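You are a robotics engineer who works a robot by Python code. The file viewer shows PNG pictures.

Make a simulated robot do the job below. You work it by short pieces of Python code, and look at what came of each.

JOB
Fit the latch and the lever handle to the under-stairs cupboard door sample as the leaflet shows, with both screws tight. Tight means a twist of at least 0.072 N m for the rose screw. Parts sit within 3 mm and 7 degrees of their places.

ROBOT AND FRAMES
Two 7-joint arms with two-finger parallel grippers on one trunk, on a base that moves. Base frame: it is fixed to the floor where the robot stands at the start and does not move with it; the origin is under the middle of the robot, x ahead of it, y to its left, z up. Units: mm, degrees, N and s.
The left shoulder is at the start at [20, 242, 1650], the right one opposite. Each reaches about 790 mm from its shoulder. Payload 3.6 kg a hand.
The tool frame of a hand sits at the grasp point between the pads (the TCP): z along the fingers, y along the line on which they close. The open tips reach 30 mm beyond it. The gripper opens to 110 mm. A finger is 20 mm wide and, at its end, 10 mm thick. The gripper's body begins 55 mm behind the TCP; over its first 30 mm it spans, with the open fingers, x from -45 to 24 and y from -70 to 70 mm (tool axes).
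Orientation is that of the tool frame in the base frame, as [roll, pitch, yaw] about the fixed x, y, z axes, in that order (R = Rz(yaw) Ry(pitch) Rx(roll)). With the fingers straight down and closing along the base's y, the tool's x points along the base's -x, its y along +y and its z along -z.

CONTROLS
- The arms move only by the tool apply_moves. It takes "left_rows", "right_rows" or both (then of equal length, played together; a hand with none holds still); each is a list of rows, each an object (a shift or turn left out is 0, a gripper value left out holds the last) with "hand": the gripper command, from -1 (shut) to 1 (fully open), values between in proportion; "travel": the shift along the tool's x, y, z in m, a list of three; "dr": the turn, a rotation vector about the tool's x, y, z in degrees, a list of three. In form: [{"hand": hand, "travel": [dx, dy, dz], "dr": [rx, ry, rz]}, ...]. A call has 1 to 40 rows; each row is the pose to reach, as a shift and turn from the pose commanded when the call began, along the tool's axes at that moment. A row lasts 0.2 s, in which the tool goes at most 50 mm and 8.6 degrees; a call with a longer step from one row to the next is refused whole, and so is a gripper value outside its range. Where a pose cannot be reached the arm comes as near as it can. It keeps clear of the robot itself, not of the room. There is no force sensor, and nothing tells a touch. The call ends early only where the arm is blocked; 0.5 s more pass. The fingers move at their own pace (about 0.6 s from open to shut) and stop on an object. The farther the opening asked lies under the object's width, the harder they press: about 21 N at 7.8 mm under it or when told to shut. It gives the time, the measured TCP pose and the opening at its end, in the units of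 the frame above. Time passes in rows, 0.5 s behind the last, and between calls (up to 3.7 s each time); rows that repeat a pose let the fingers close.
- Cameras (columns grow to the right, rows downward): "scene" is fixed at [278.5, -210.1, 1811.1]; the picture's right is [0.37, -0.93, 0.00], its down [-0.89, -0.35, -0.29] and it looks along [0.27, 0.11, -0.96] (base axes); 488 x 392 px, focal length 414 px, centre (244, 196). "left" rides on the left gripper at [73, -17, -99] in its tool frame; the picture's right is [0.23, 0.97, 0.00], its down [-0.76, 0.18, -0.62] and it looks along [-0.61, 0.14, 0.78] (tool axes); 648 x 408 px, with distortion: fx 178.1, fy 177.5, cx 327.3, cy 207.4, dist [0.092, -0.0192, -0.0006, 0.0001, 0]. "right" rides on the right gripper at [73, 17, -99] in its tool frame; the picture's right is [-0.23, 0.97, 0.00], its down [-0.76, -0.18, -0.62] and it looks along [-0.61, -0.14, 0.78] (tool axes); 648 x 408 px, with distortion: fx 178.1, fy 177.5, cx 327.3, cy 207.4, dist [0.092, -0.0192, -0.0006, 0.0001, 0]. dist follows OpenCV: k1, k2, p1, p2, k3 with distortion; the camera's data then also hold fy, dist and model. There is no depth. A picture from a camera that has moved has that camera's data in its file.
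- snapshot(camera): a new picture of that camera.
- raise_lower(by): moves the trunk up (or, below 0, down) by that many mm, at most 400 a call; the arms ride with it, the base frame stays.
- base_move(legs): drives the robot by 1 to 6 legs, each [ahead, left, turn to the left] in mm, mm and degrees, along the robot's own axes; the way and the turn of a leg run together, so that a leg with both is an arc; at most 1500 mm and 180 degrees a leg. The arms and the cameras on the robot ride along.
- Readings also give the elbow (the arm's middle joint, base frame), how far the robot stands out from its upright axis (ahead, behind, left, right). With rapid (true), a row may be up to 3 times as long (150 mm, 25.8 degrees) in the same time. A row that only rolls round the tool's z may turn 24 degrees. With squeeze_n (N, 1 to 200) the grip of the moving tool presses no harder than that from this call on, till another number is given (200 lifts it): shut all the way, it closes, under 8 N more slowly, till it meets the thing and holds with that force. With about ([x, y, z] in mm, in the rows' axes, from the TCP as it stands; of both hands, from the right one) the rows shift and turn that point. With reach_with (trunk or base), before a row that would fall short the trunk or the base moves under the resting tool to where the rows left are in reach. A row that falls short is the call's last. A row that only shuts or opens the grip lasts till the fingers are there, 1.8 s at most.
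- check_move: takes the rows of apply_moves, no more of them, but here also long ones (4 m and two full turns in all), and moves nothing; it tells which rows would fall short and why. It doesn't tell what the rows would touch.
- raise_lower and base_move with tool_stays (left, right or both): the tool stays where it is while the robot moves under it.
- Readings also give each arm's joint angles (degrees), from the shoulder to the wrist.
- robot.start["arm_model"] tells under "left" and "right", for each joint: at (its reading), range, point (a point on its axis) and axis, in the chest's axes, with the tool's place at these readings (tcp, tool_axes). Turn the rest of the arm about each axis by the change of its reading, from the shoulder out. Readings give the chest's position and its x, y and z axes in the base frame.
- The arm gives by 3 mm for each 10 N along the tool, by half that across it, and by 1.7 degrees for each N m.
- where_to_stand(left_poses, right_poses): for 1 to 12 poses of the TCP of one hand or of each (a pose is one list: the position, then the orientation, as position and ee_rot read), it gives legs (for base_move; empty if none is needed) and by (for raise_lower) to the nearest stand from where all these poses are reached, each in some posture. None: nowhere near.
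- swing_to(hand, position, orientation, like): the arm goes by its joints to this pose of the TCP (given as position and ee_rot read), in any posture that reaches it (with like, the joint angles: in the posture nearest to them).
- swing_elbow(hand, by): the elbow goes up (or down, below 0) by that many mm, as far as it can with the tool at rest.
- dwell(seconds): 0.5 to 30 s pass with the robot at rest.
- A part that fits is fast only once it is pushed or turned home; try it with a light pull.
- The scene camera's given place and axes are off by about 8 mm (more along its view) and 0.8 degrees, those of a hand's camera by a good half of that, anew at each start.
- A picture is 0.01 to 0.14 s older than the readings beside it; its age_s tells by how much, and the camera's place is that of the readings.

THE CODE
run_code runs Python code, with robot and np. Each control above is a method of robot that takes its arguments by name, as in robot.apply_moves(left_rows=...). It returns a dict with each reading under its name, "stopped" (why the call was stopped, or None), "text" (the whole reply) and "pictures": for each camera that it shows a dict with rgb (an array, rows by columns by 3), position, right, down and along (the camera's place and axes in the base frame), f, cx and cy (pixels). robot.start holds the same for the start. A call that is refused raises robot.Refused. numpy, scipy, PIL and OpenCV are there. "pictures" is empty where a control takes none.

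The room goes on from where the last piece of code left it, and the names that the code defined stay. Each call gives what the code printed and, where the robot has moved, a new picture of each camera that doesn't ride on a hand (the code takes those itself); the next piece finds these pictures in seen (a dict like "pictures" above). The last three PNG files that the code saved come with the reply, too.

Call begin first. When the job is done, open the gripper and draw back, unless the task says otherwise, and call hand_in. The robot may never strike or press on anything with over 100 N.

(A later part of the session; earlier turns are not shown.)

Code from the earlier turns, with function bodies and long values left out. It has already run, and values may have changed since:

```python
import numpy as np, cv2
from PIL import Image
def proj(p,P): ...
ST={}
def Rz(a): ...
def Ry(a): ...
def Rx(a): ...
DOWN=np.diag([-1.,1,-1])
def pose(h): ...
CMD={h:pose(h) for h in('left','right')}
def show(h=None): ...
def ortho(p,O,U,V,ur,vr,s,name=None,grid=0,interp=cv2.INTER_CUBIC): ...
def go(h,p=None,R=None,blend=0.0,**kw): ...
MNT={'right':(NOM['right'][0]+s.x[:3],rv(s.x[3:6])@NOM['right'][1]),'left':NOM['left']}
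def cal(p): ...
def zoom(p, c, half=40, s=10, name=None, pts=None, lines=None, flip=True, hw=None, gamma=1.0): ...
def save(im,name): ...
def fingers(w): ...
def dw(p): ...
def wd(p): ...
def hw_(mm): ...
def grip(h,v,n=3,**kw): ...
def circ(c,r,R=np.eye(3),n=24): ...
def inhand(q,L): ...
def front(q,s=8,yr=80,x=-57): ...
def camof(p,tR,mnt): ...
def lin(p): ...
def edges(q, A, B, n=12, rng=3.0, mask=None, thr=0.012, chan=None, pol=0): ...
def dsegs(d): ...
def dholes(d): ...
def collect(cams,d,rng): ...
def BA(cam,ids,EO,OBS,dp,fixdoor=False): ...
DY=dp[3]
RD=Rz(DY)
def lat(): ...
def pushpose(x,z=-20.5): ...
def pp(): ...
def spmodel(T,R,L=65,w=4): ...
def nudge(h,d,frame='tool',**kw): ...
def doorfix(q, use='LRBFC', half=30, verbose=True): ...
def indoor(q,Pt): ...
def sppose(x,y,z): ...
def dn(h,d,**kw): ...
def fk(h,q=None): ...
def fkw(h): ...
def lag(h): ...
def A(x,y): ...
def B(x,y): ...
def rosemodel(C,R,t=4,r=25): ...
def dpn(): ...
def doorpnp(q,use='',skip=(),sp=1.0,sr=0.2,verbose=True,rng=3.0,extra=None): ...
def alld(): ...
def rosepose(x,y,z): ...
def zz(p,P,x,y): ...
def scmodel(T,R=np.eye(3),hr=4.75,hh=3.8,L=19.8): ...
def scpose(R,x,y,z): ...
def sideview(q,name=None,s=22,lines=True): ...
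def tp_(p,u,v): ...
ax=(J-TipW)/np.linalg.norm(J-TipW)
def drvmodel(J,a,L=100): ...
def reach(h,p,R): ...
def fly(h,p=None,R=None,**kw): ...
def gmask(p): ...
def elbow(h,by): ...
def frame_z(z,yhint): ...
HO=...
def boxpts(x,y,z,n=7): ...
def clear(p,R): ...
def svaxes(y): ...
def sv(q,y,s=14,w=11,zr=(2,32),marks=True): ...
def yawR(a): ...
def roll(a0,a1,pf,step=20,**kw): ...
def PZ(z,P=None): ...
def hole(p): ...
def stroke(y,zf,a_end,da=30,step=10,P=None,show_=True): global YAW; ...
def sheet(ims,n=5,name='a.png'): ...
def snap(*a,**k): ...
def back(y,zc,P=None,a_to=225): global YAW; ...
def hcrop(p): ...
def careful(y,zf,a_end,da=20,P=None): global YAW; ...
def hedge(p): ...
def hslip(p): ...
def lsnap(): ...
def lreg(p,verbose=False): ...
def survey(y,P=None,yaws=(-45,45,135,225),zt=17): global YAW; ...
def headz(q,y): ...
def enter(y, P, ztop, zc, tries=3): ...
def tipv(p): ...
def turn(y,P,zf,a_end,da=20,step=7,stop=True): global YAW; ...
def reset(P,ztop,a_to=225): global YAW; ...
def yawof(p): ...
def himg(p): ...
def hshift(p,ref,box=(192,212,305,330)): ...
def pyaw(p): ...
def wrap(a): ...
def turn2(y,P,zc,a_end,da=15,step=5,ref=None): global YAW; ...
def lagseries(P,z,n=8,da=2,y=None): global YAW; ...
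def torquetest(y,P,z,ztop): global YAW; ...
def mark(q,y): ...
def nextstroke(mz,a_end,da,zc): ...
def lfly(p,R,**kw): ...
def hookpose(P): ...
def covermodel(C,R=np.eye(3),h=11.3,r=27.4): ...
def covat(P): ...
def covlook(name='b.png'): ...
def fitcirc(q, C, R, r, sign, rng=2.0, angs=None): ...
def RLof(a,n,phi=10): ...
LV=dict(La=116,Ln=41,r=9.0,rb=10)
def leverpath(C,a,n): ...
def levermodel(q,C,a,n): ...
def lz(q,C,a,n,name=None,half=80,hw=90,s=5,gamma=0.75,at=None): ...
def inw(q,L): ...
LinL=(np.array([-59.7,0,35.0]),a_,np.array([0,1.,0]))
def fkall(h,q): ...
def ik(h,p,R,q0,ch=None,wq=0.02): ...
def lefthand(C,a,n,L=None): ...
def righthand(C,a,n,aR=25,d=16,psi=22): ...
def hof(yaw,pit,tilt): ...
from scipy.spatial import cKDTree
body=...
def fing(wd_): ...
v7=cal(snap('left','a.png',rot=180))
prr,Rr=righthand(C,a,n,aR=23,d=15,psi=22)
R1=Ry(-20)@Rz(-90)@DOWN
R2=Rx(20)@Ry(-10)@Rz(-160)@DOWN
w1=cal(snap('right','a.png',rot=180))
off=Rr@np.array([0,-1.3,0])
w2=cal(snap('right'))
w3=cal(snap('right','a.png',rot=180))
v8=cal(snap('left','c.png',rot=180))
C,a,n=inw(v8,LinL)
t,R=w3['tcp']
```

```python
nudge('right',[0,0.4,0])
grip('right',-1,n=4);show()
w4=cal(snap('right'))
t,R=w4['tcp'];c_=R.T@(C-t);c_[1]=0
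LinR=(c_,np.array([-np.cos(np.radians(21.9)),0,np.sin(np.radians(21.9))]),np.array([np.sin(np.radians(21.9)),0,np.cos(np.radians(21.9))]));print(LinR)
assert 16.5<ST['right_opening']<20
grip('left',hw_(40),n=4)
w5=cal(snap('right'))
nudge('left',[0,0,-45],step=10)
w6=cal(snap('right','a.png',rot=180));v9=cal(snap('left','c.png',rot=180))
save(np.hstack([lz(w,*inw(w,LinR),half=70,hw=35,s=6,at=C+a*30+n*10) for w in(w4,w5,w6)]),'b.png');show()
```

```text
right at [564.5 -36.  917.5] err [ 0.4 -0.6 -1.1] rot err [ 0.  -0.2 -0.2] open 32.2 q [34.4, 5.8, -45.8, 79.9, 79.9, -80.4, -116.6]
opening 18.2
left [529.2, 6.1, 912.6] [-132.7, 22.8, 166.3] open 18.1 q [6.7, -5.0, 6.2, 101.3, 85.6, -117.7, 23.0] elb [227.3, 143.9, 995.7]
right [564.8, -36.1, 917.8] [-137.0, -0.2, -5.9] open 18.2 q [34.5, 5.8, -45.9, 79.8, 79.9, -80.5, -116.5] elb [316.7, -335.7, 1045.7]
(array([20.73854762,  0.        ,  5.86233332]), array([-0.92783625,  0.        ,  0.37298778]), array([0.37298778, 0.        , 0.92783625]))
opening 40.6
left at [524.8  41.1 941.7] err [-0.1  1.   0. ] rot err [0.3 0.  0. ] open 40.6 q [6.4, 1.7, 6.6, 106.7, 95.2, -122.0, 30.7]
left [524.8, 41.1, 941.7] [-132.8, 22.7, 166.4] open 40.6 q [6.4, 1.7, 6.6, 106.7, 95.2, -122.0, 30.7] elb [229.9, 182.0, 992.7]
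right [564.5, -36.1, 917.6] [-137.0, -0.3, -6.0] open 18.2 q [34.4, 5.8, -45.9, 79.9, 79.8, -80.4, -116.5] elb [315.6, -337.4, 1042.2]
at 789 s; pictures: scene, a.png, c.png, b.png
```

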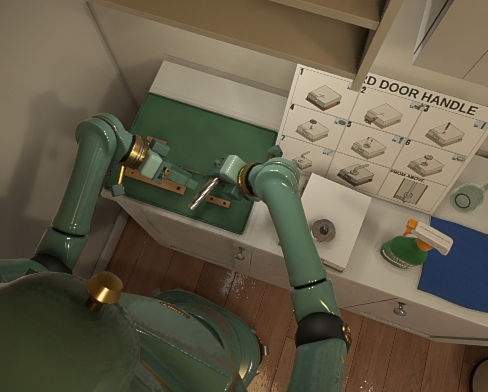

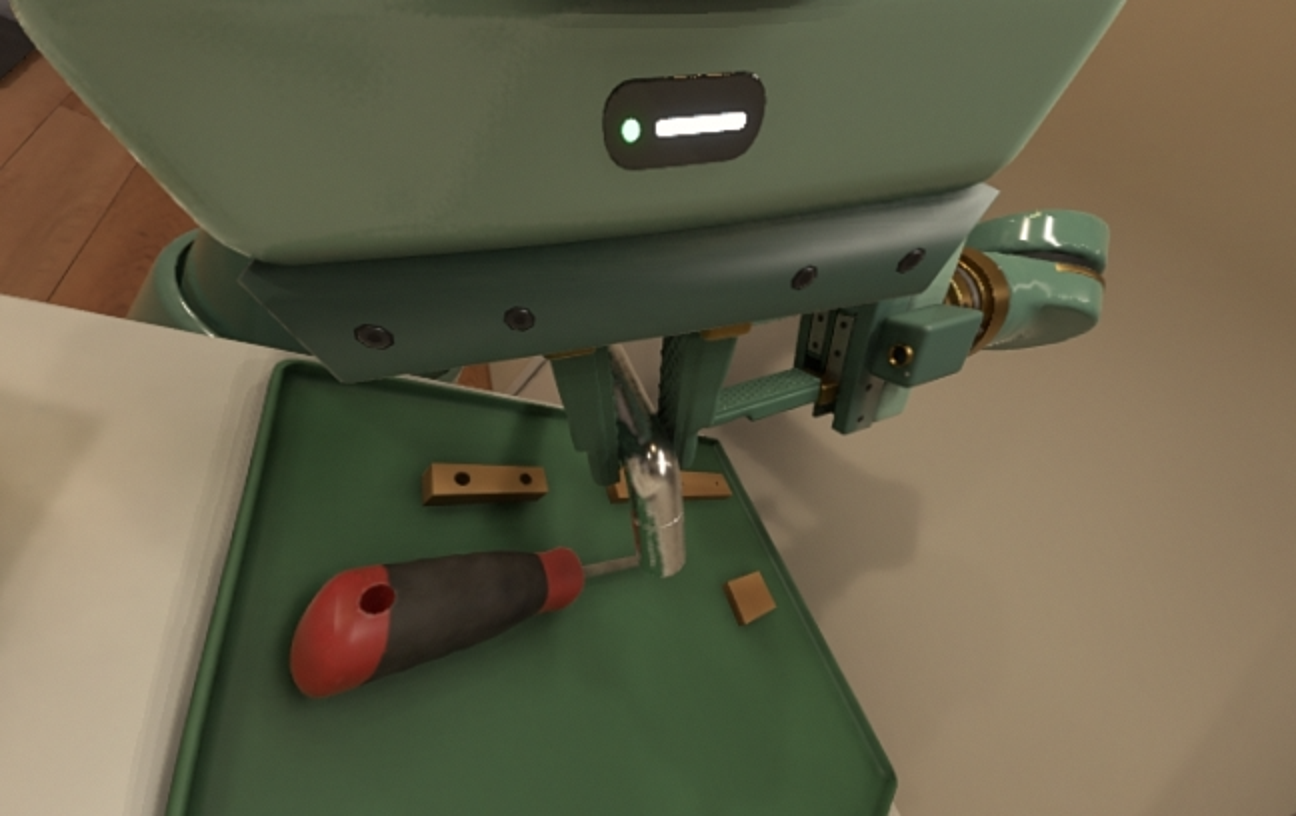

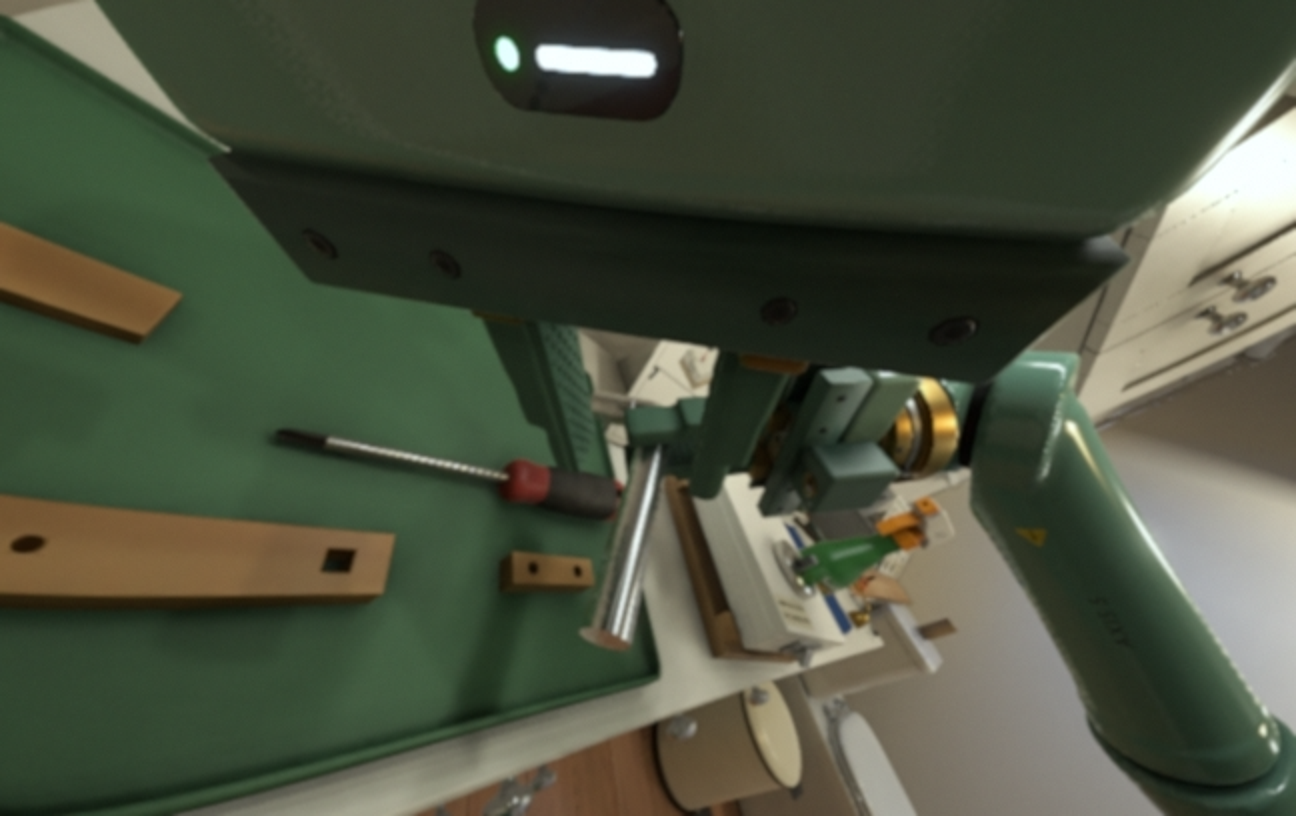

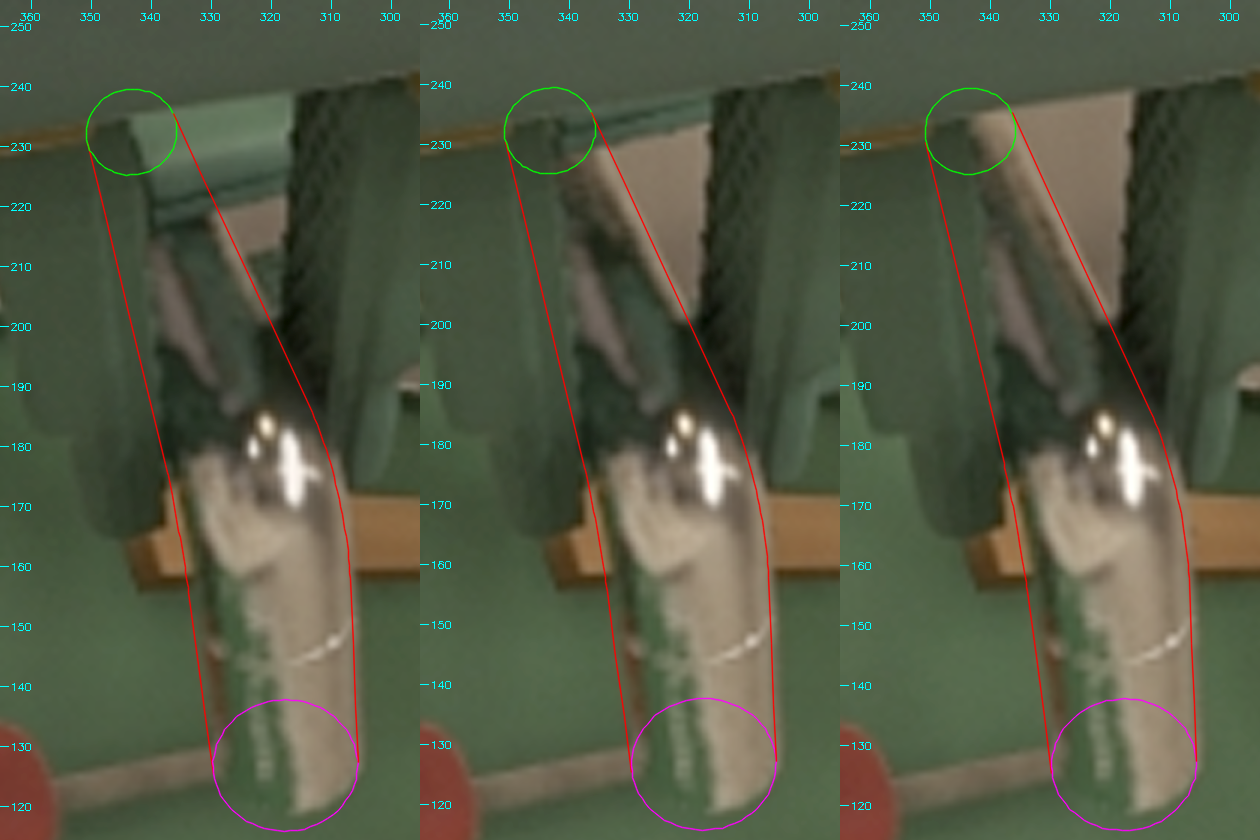

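```python
grip('left',1,n=2)
side=[]
pl0,Rl0=CMD['left']
def lside():
    q=cal(snap('left'));r=cal(snap('right'));t,R=r['tcp'];tl,Rl_=q['tcp']
    c=camof(q,(R.T@(tl-t),R.T@Rl_),MNT['left']);side.append(c);return c
C,a,n=inw(w6,LinR)
# put the left camera square over the neck: shift the hand toward the corner
go('left',pl0-a*75+n*12-np.cross(a,n)*12,step=15);print(ST['left_elbow'])
s1=lside();Image.fromarray(s1['rgb'][::-1,::-1]).resize((1296,816)).save('a.png')
def sidev(c,L,name=None,s=8):
    im=ortho(c,[0,0,0],[-1,0,0],[0,0,1],(-55,100),(-20,70),s).copy();im=(255*(im/255.)**0.8).astype(np.uint8)
    def tp(P):
        o=c['position'];P=np.array(P,float);Q=o+(P-o)*(-o[1]/(P[:,1]-o[1]))[:,None];return np.c_[(-Q[:,0]+55)*s,(Q[:,2]+20)*s].round().astype(np.int32)
    for l in levermodel(c,*L):cv2.polylines(im,[tp(l)],False,(255,0,0),1,cv2.LINE_AA)
    for l in fingers(18.2):cv2.polylines(im,[tp(l)],False,(0,255,255),1,cv2.LINE_AA)
    if name:save(im,name)
    return im
print(s1['position']);sidev(s1,LinR,'b.png');
```

```text
opening 109.9
left at [600.3  30.2 962. ] err [ 2.1  0.4 -0.6] rot err [0.3 0.1 0. ] open 109.9 q [20.6, 1.6, 5.6, 92.6, 93.6, -121.8, 30.9]
[304.2, 176.8, 1009.2]
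[ -53.88799084 -162.49666606   29.34733594]
at 792 s; pictures: scene, a.png, b.png
```

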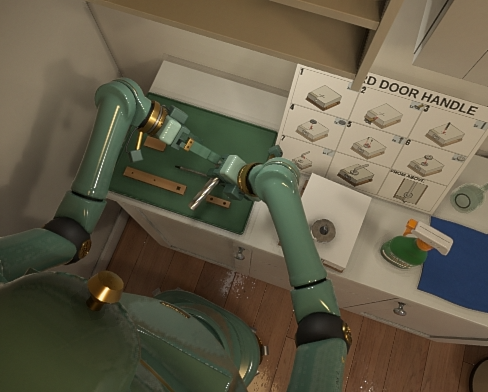

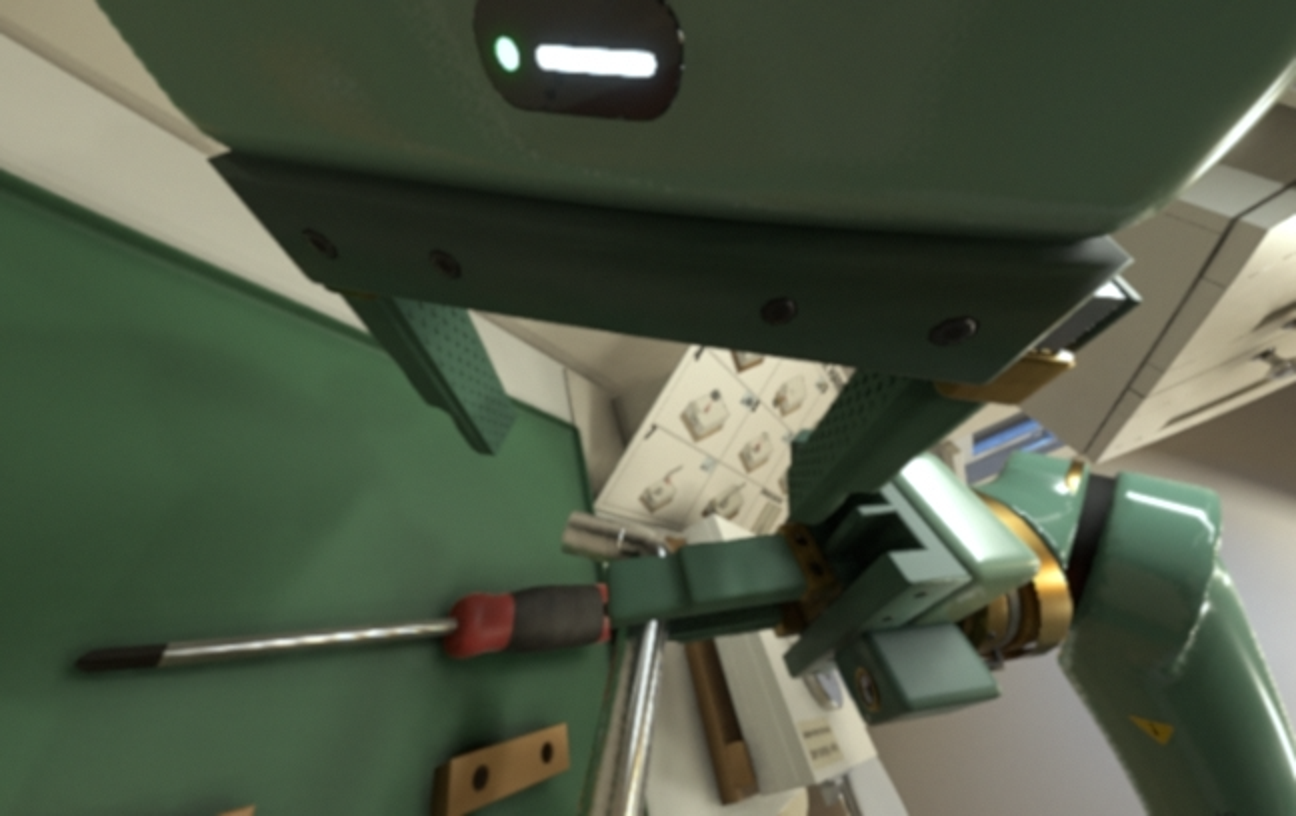

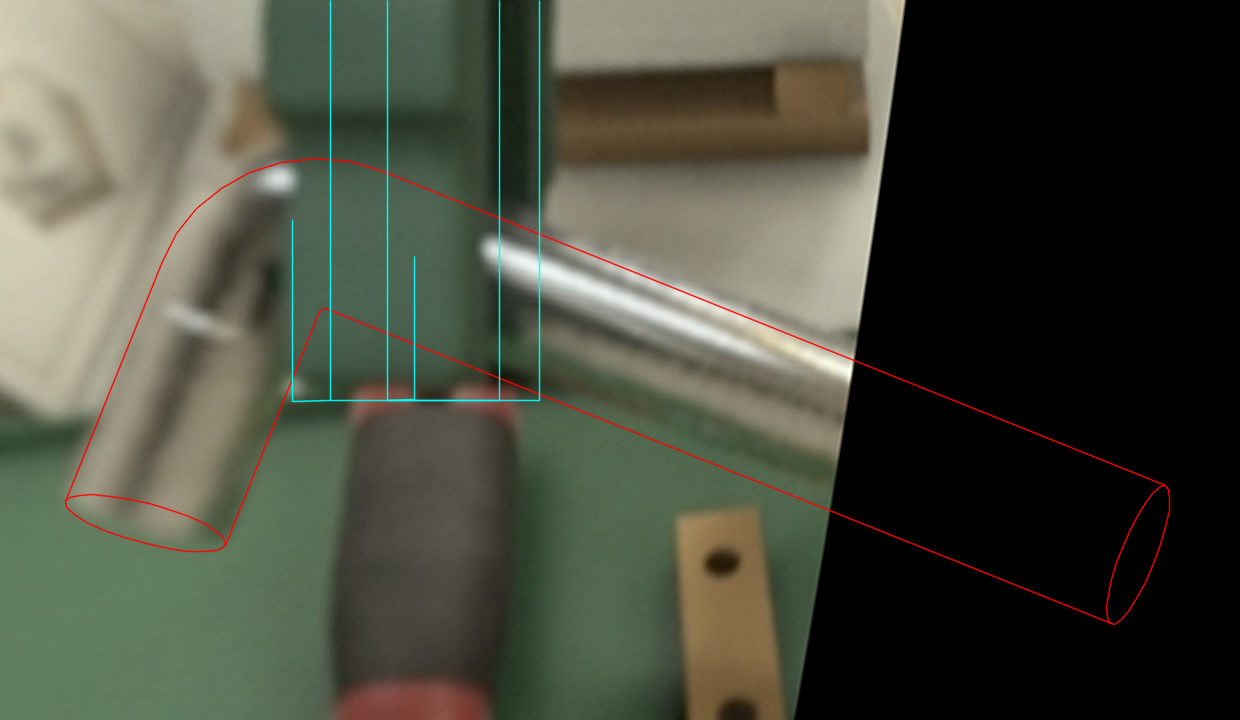

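```python
t,R=pose('right');tl,Rl_=pose('left')
P=(fing(110)@Rl_.T+tl-t)@R
rail=boxpts((-24,24),(-62,62),(-85,-55),30)
print('gap finger-rail',cKDTree(rail).query(P)[0].min())
grip('left',hw_(40),n=3)
nudge('left',[0,0,-30],step=12)
lfly([560,110,965],Rz(-10)@Ry(-20)@Rx(-15)@DOWN,step=20)
w7=cal(snap('right','a.png',rot=180))
save(np.hstack([lz(w,*inw(w,LinR),half=70,hw=35,s=6,at=C+a*30+n*10) for w in(w6,w7)]),'b.png');show()
```

```text
gap finger-rail 2.474368998939534
opening 39.8
left at [598.4  53.9 981.3] err [2.7 0.8 0. ] rot err [-0.2 -0.1 -0.1] open 39.8 q [20.6, 5.1, 6.5, 95.7, 100.1, -125.5, 35.6]
left at [558.7 109.8 964.5] err [-1.3 -0.2 -0.5] rot err [0.1 0.1 0. ] open 39.8 q [10.7, 8.1, -0.6, 117.6, 72.5, -130.6, 51.2]
elbow [254.4, 210.0, 997.3] [540.0, 291.0, 338.0, 325.0]
left [558.7, 109.8, 964.5] [-165.1, 19.9, 170.0] open 39.8 q [10.7, 8.1, -0.6, 117.6, 72.5, -130.6, 51.2] elb [254.4, 210.0, 997.3]
right [564.5, -36.3, 917.6] [-137.0, -0.3, -6.0] open 18.2 q [34.4, 5.8, -45.9, 79.9, 79.8, -80.4, -116.6] elb [315.4, -334.4, 1043.6]
at 795 s; pictures: scene, a.png, b.png
```

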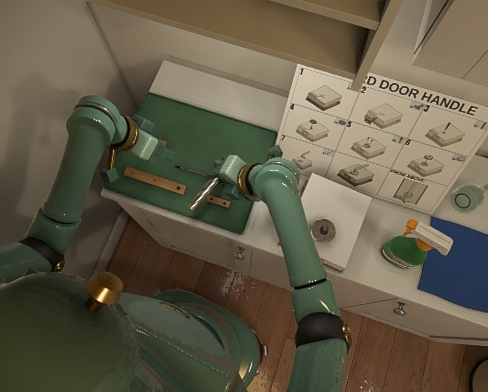

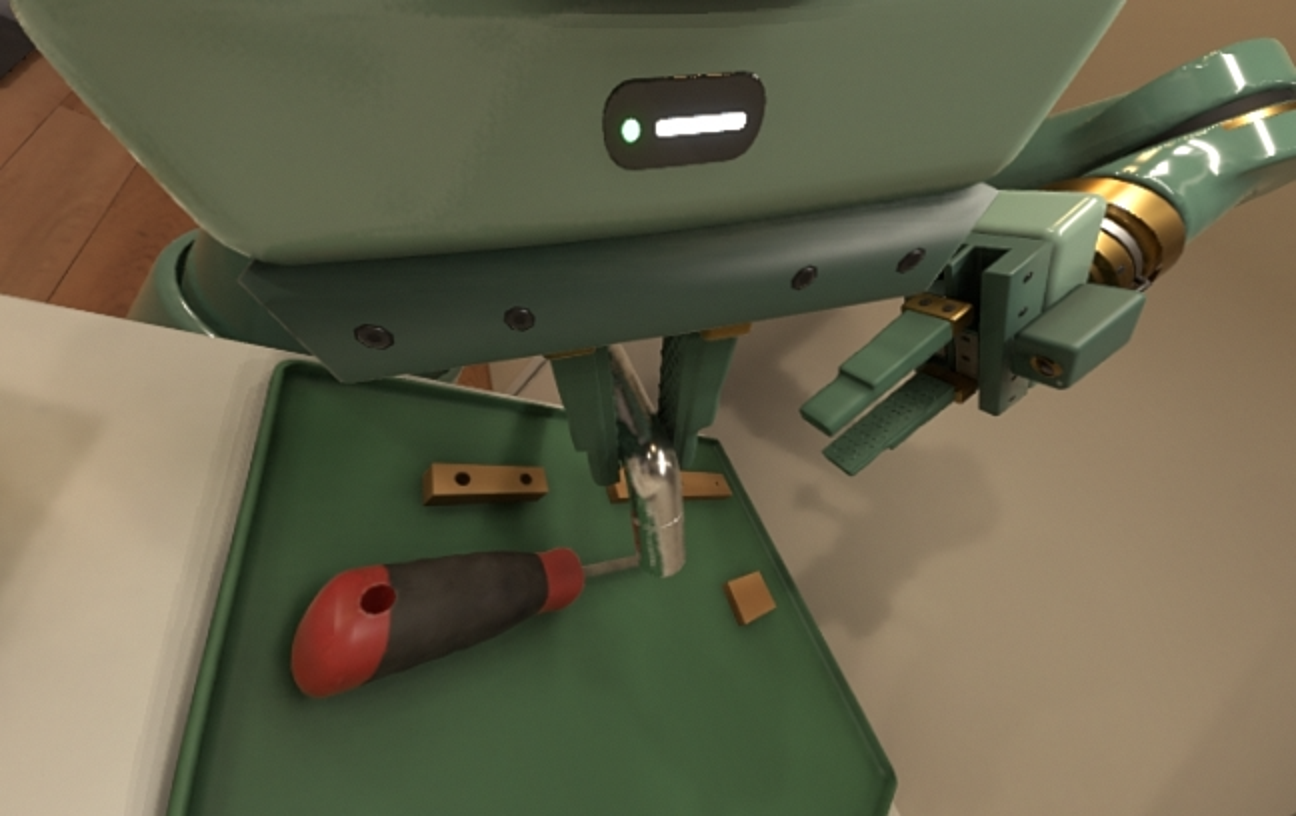

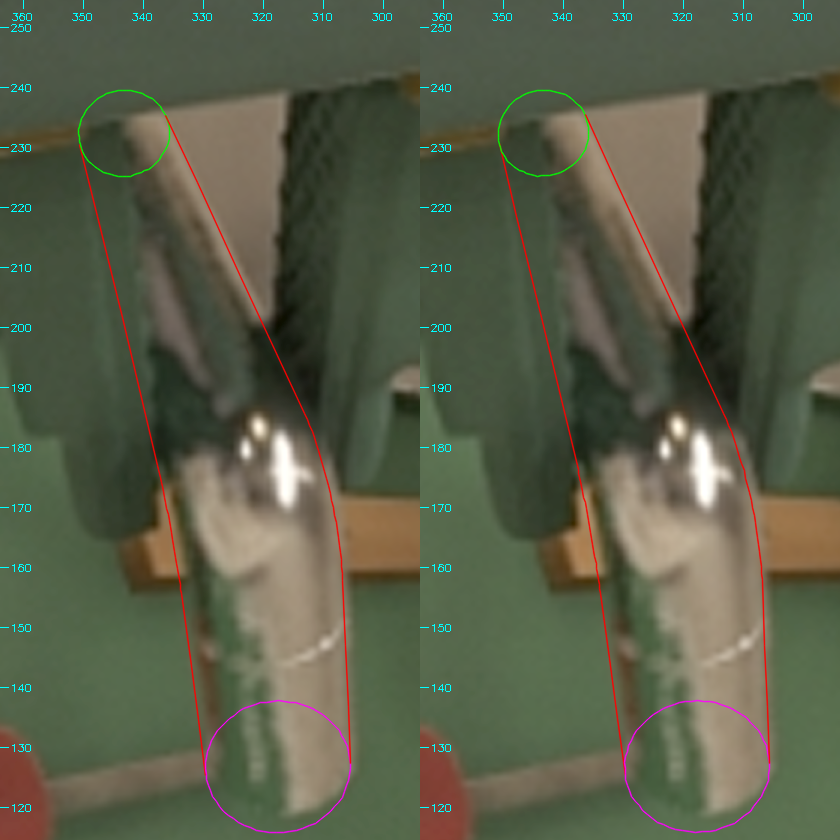

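```python
def hold(C,az,L=None):
    a=np.array([np.cos(np.radians(az)),np.sin(np.radians(az)),0]);return lefthand(np.array(C,float),a,np.array([0,0,-1.]),L or LinR)
p_,R_=hold([575,-90,940],130)
fly('right',p_,R_,step=10,ang=5);print(ST['right_elbow'])
fly('right',*hold([550,-120,945],65),step=12,ang=6);print(ST['right_elbow'])
fly('right',*hold([535,-110,945],DY),step=12,ang=6);print(ST['right_elbow'])
w8=cal(snap('right','a.png',rot=180))
save(np.hstack([lz(w,*inw(w,LinR),half=70,hw=35,s=6,at=inw(w,LinR)[0]+inw(w,LinR)[1]*30+inw(w,LinR)[2]*10) for w in(w7,w8)]),'b.png');show()
```

```text
right at [564.8 -76.7 953.5] err [0.8 0.2 0.3] rot err [0.2 0.1 0.1] open 18.2 q [53.5, 2.1, -55.9, 67.8, 102.5, -117.6, -43.6]
[389.4, -315.3, 1113.5]
right at [ 558.8 -103.8  958.5] err [1.6 0.7 0.3] rot err [-0.2  0.2  0.1] open 18.2 q [41.5, 13.5, -52.8, 96.2, 77.1, -104.9, 20.2]
[338.4, -376.6, 1066.2]
right at [ 553.  -111.3  958.5] err [ 1.  -0.6  0.3] rot err [-0.2  0.2 -0.2] open 18.2 q [31.4, 2.2, -49.5, 100.6, 52.2, -127.8, 93.7]
[303.0, -310.6, 1036.5]
left [559.0, 109.6, 964.6] [-165.0, 19.9, 169.9] open 39.8 q [10.8, 8.1, -0.6, 117.6, 72.7, -130.7, 51.3] elb [254.5, 209.3, 998.1]
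right [553.0, -111.3, 958.5] [-179.8, 21.7, 177.7] open 18.2 q [31.4, 2.2, -49.5, 100.6, 52.2, -127.8, 93.7] elb [303.0, -310.6, 1036.5]
at 804 s; pictures: scene, a.png, b.png
```

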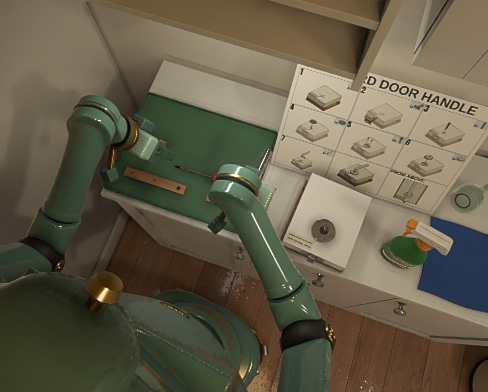

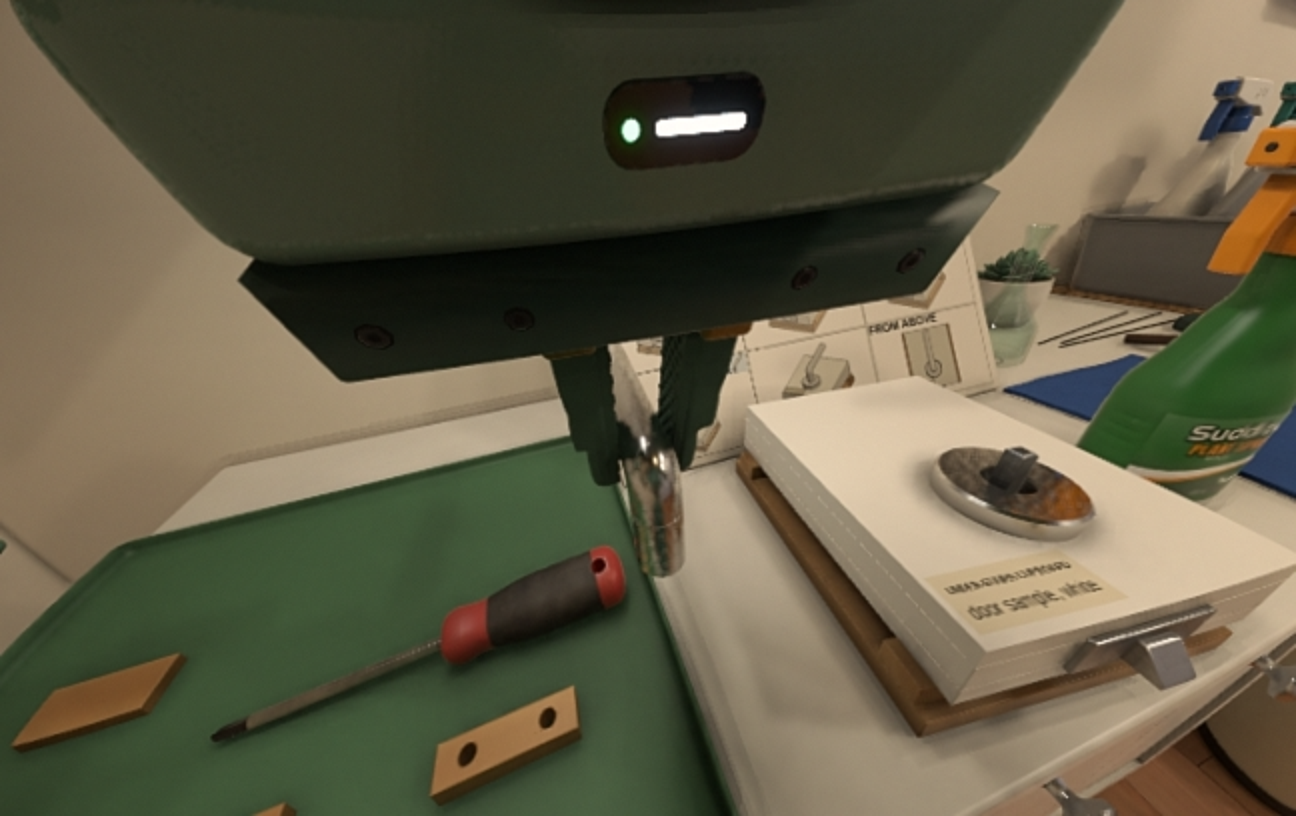

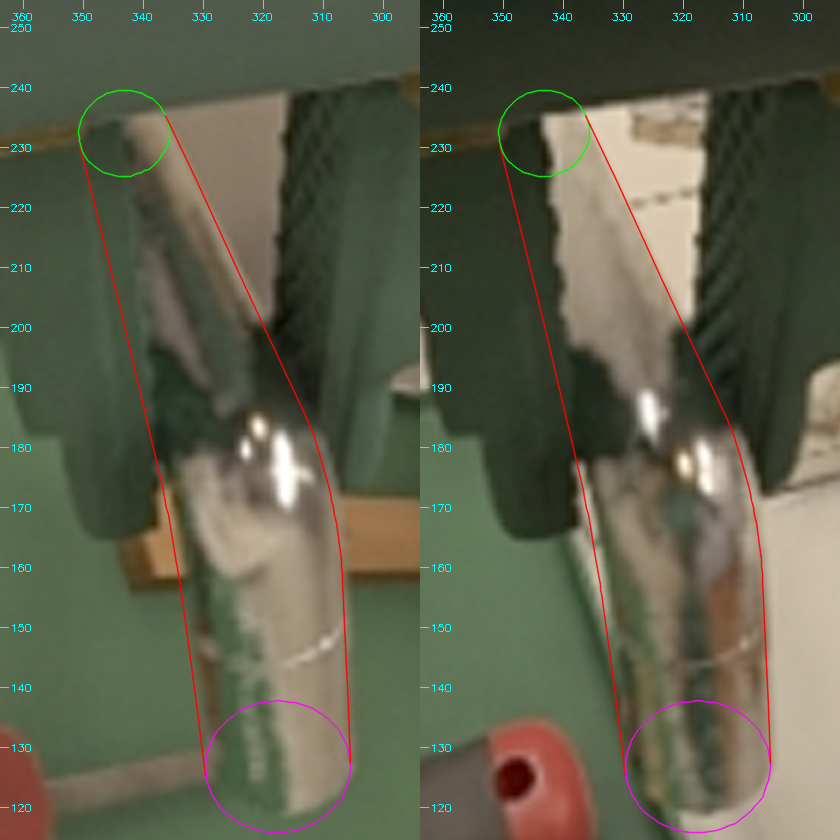

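```python
fly('right',*hold(dw([-5,130,92]),DY),step=12)
fly('right',*hold(dw([0,0,90]),DY),step=15)
fly('right',*hold(dw([0,0,82]),DY),step=5)
def levlook(name='b.png',half=50,hw=45,s=9):
    q=doorpnp(cal(snap('right','a.png',rot=180)));C,a,n=inw(q,LinR)
    print('neck end in door',wd(C+n*LV['Ln']).round(2),'n tilt',np.degrees((RD.T@n)[:2]).round(2),'yaw',np.degrees((RD.T@a)[1]).round(2))
    sp=[[dw([x,y,z]) for x,y in[(4,4),(4,-4),(-4,-4),(-4,4),(4,4)]] for z in(12,29)]
    zoom(q,proj(q,C+n*35)[0],half,s,name,hw=hw,gamma=0.8,lines=levermodel(q,C,a,n)+sp+[circ(dw([0,0,12]),10,RD)])
    return q
w9=levlook();show()
```

```text
right at [ 560.4 -164.5  975.2] err [-0.3 -0.4  0.4] rot err [ 0.2 -0.2 -0. ] open 18.2 q [30.6, 8.0, -43.2, 106.7, 57.6, -130.4, 90.2]
right at [ 559.6 -295.3  972.6] err [-1.1 -1.1 -0.2] rot err [ 0.2 -0.3  0.2] open 18.2 q [26.0, 25.6, -31.6, 113.2, 64.5, -121.1, 76.6]
right at [ 560.9 -294.9  964.8] err [ 0.2 -0.7 -0. ] rot err [-0. -0.  0.] open 18.2 q [25.6, 25.5, -32.1, 112.1, 63.0, -119.3, 75.6]
pnp n 45 0 corr [-0.98  0.82 -0.57  0.13  0.04 -0.09] rms 0.56
neck end in door [-0.8   0.84 38.65] n tilt [-0.05  0.13] yaw -0.01
left [559.3, 111.0, 965.3] [-165.1, 19.9, 169.9] open 39.8 q [10.8, 8.1, -0.6, 117.6, 72.7, -130.7, 51.3] elb [254.5, 209.3, 998.1]
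right [560.9, -294.9, 964.8] [-180.0, 21.9, 177.8] open 18.2 q [25.6, 25.5, -32.1, 112.1, 63.0, -119.3, 75.6] elb [260.8, -436.7, 1046.5]
at 808 s; pictures: scene, a.png, b.png
```

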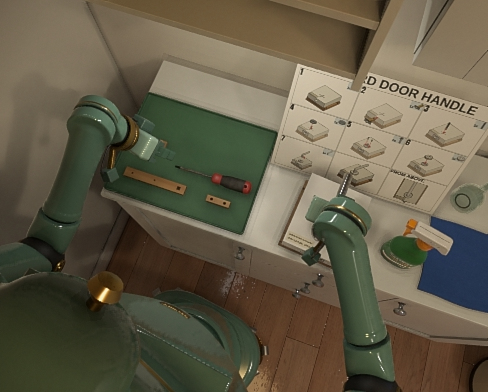

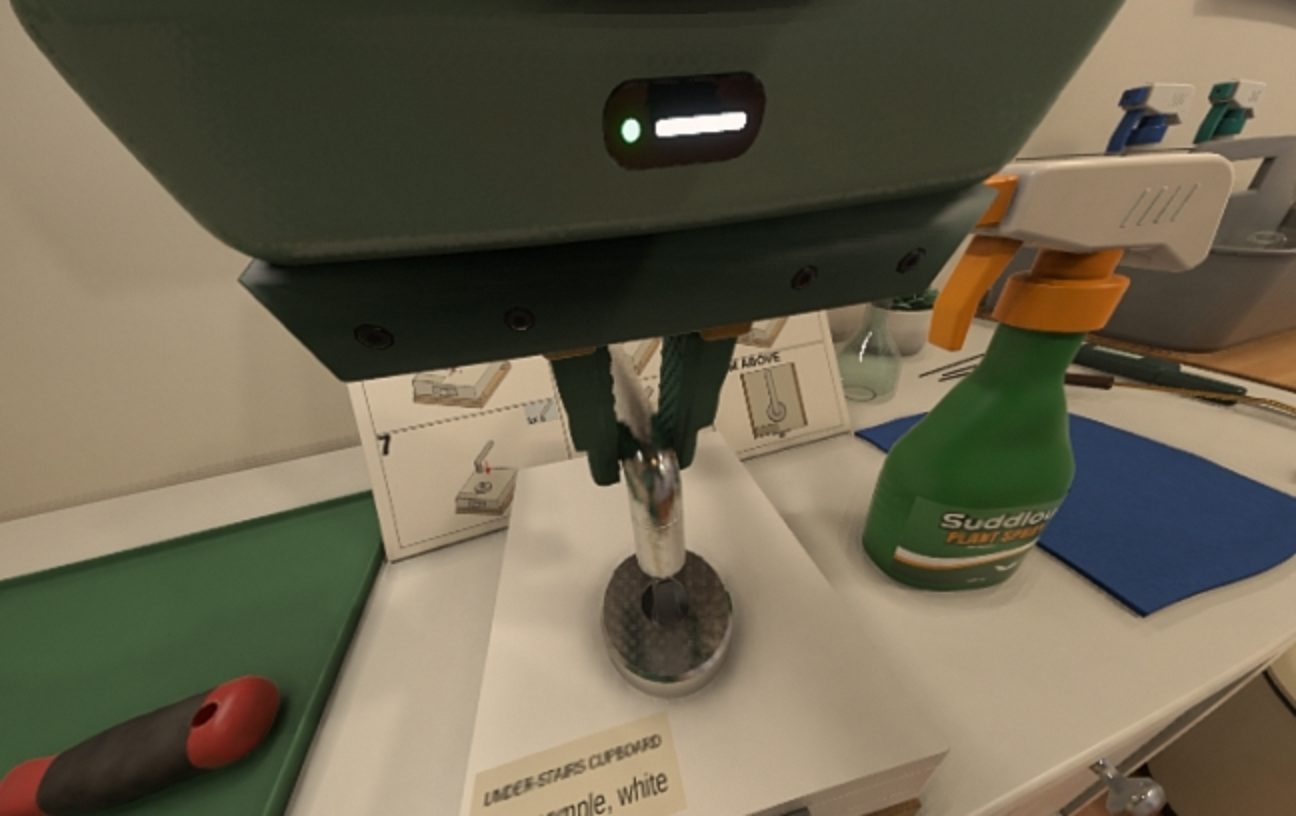

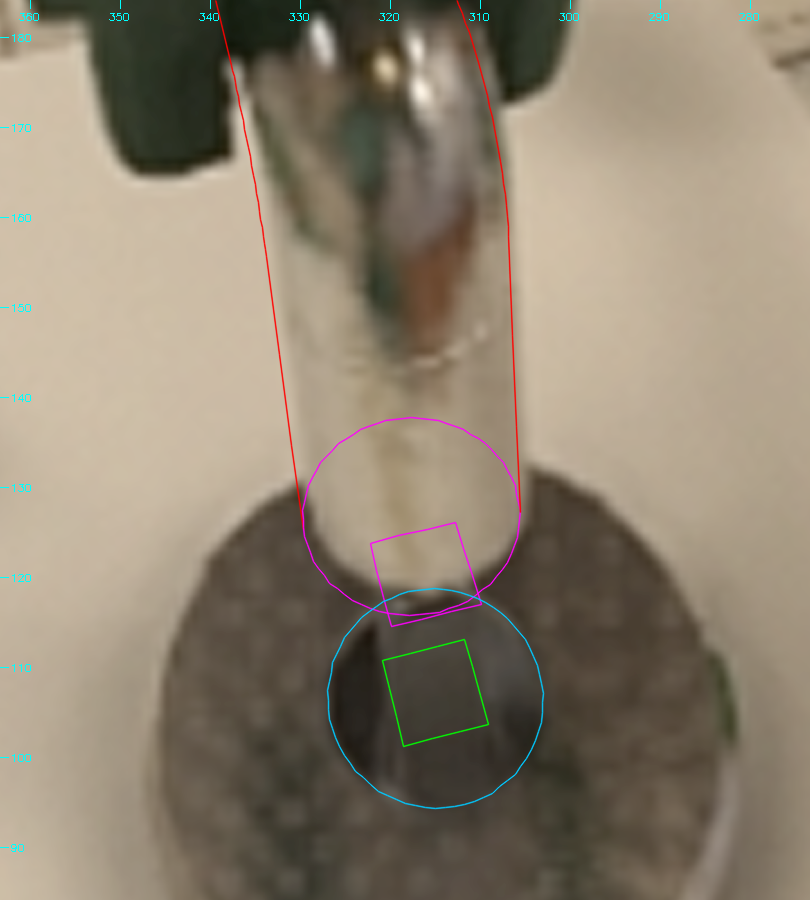

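```python
RS=Rz(DY)@HO['L'][1]
TS=np.array([566,-208,926.])
t,R=pose('right')
PL=np.vstack([body,fing(110)])@RS.T+TS;PR=np.vstack([body,fing(19)])@R.T+t
print('gap',cKDTree(PL).query(PR)[0].min(),'min z',PL[:,2].min())
lfly([565,10,955],RS,step=25)
lfly([566,-140,935],RS,step=25,hand=1)
lfly(TS,RS,step=15)
def lsv(name='c.png',s=14,model=None):
    q=cal(snap('left'))
    im=ortho(q,dw([0,0,0]),-RD[:,0],[0,0,-1],(-45,35),(-70,5),s).copy();im=(255*(im/255.)**0.9).astype(np.uint8)
    for z in range(0,70,5):
        v=int(round((70-z)*s));cv2.line(im,(0,v),(14,v),(0,0,255),1);cv2.putText(im,str(z),(16,v+4),0,0.4,(0,0,255),1)
    for x in range(-30,45,5):
        u=int(round((45-x)*s));cv2.line(im,(u,0),(u,14),(0,0,255),1);cv2.putText(im,str(x),(u-8,26),0,0.4,(0,0,255),1)
    if name:save(im,name)
    return q,im
s2,_=lsv();print(wd(s2['position']))
Image.fromarray(s2['rgb'][::-1,::-1]).resize((1296,816),Image.BICUBIC).save('a.png')
```

```text
gap 40.86660825067233 min z 892.6206140214621
left at [563.7  10.4 953. ] err [-1.3  0.4 -2. ] rot err [ 0.1 -0.1  0.1] open 39.8 q [17.1, 7.1, -1.9, 92.8, 102.9, -115.7, -35.3]
elbow [285.0, 201.1, 1010.4] [491.0, 291.0, 330.0, 434.0]
left at [ 566.1 -140.4  936.5] err [ 0.1 -0.4  1.5] rot err [ 0.1  0.2 -0.1] open 109.7 q [21.3, -8.2, -12.2, 81.4, 80.6, -99.0, -41.9]
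elbow [296.6, 109.6, 1014.1] [522.0, 291.0, 302.0, 434.0]
left at [ 566.3 -209.2  926.2] err [ 0.3 -1.2  0.2] rot err [0.  0.1 0. ] open 109.7 q [26.2, -10.9, -21.4, 70.6, 75.5, -84.6, -45.5]
elbow [320.9, 88.9, 1036.1] [528.0, 291.0, 304.0, 434.0]
[  2.1246353  201.84914381  51.98735117]
at 815 s; pictures: scene, c.png, a.png
```

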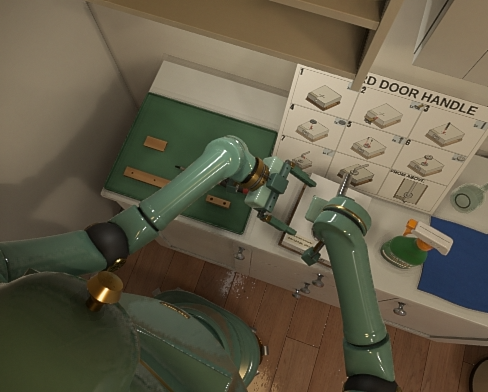

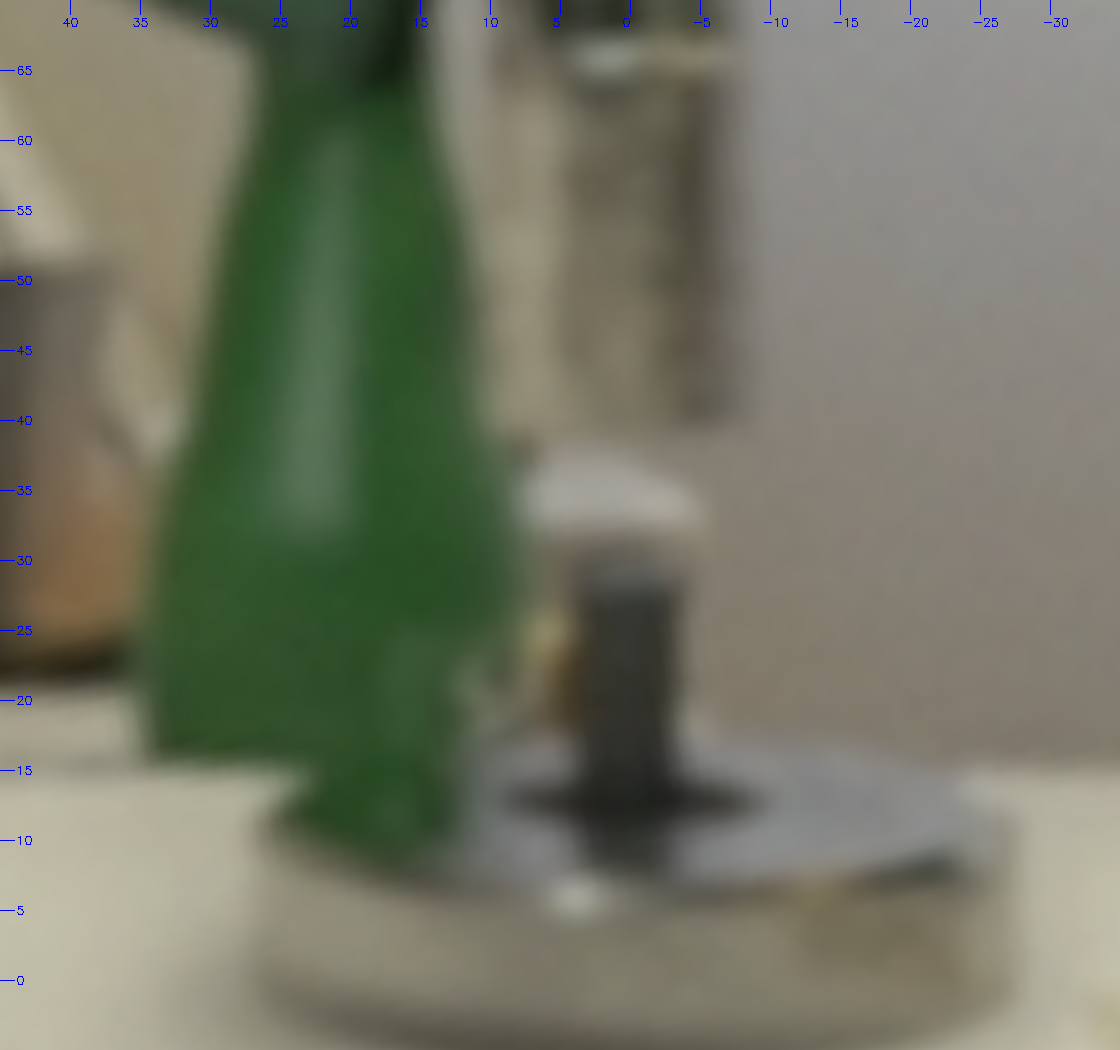

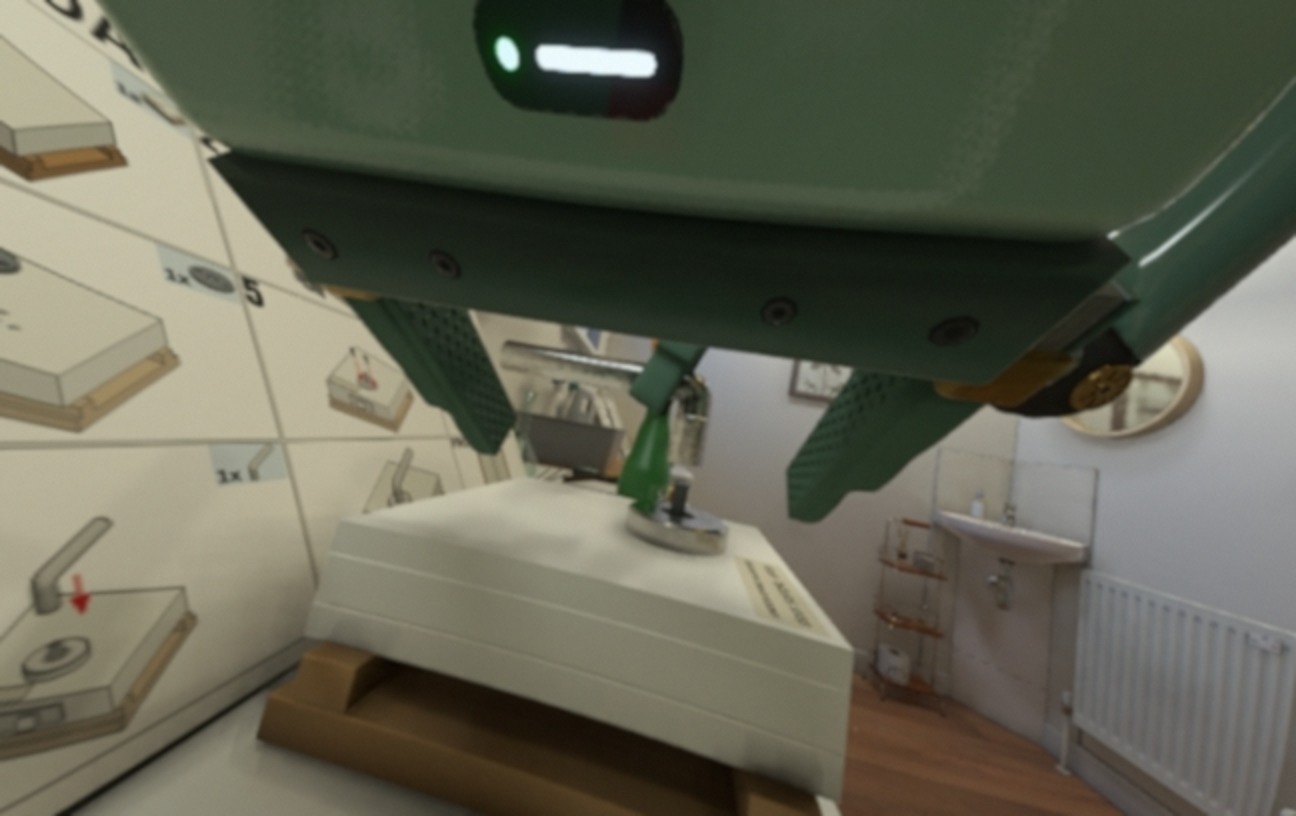

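```python
from scipy.ndimage import gaussian_filter1d as gf
imgs=[cal(snap('left')) for _ in range(5)]
s3_=dict(imgs[0]);s3_['rgb']=np.mean([i['rgb'] for i in imgs],0).round().astype(np.uint8)
s=8
im=ortho(s3_,dw([0,0,0]),-RD[:,0],[0,0,-1],(-125,35),(-100,5),s).copy()
for z in(0,72,91):cv2.line(im,(0,int((100-z)*s)),(im.shape[1],int((100-z)*s)),(255,0,0),1)
for x in(-9.5,9.5):cv2.line(im,(int((125-x)*s),0),(int((125-x)*s),im.shape[0]),(255,0,0),1)
save(im,'a.png')
import matplotlib;matplotlib.use('Agg');import matplotlib.pyplot as plt
fig,ax=plt.subplots(2,1,figsize=(11,8))
xs=np.arange(-32,32,0.1)
for z0,z1 in[(56,62),(48,54),(41,46),(20,26),(12.5,13.5),(2,4)]:
    o=ortho(s3_,dw([0,0,0]),RD[:,0],[0,0,1],(-32,32),(z0,z1),10).astype(float).mean((0,2))
    ax[0].plot(xs[:len(o)],o,label=str(z0));ax[1].plot(xs[:len(o)],gf(o,3,order=1))
ax[0].legend();[ (a_.grid(),a_.set_xticks(np.arange(-32,33,2))) for a_ in ax];fig.savefig('b.png')
```

```text
Traceback (most recent call last):
  File "code147", line 9, in <module>
    import matplotlib;matplotlib.use('Agg');import matplotlib.pyplot as plt
    ^^^^^^^^^^^^^^^^^
ModuleNotFoundError: No module named 'matplotlib'
at 815 s; pictures: a.png
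```

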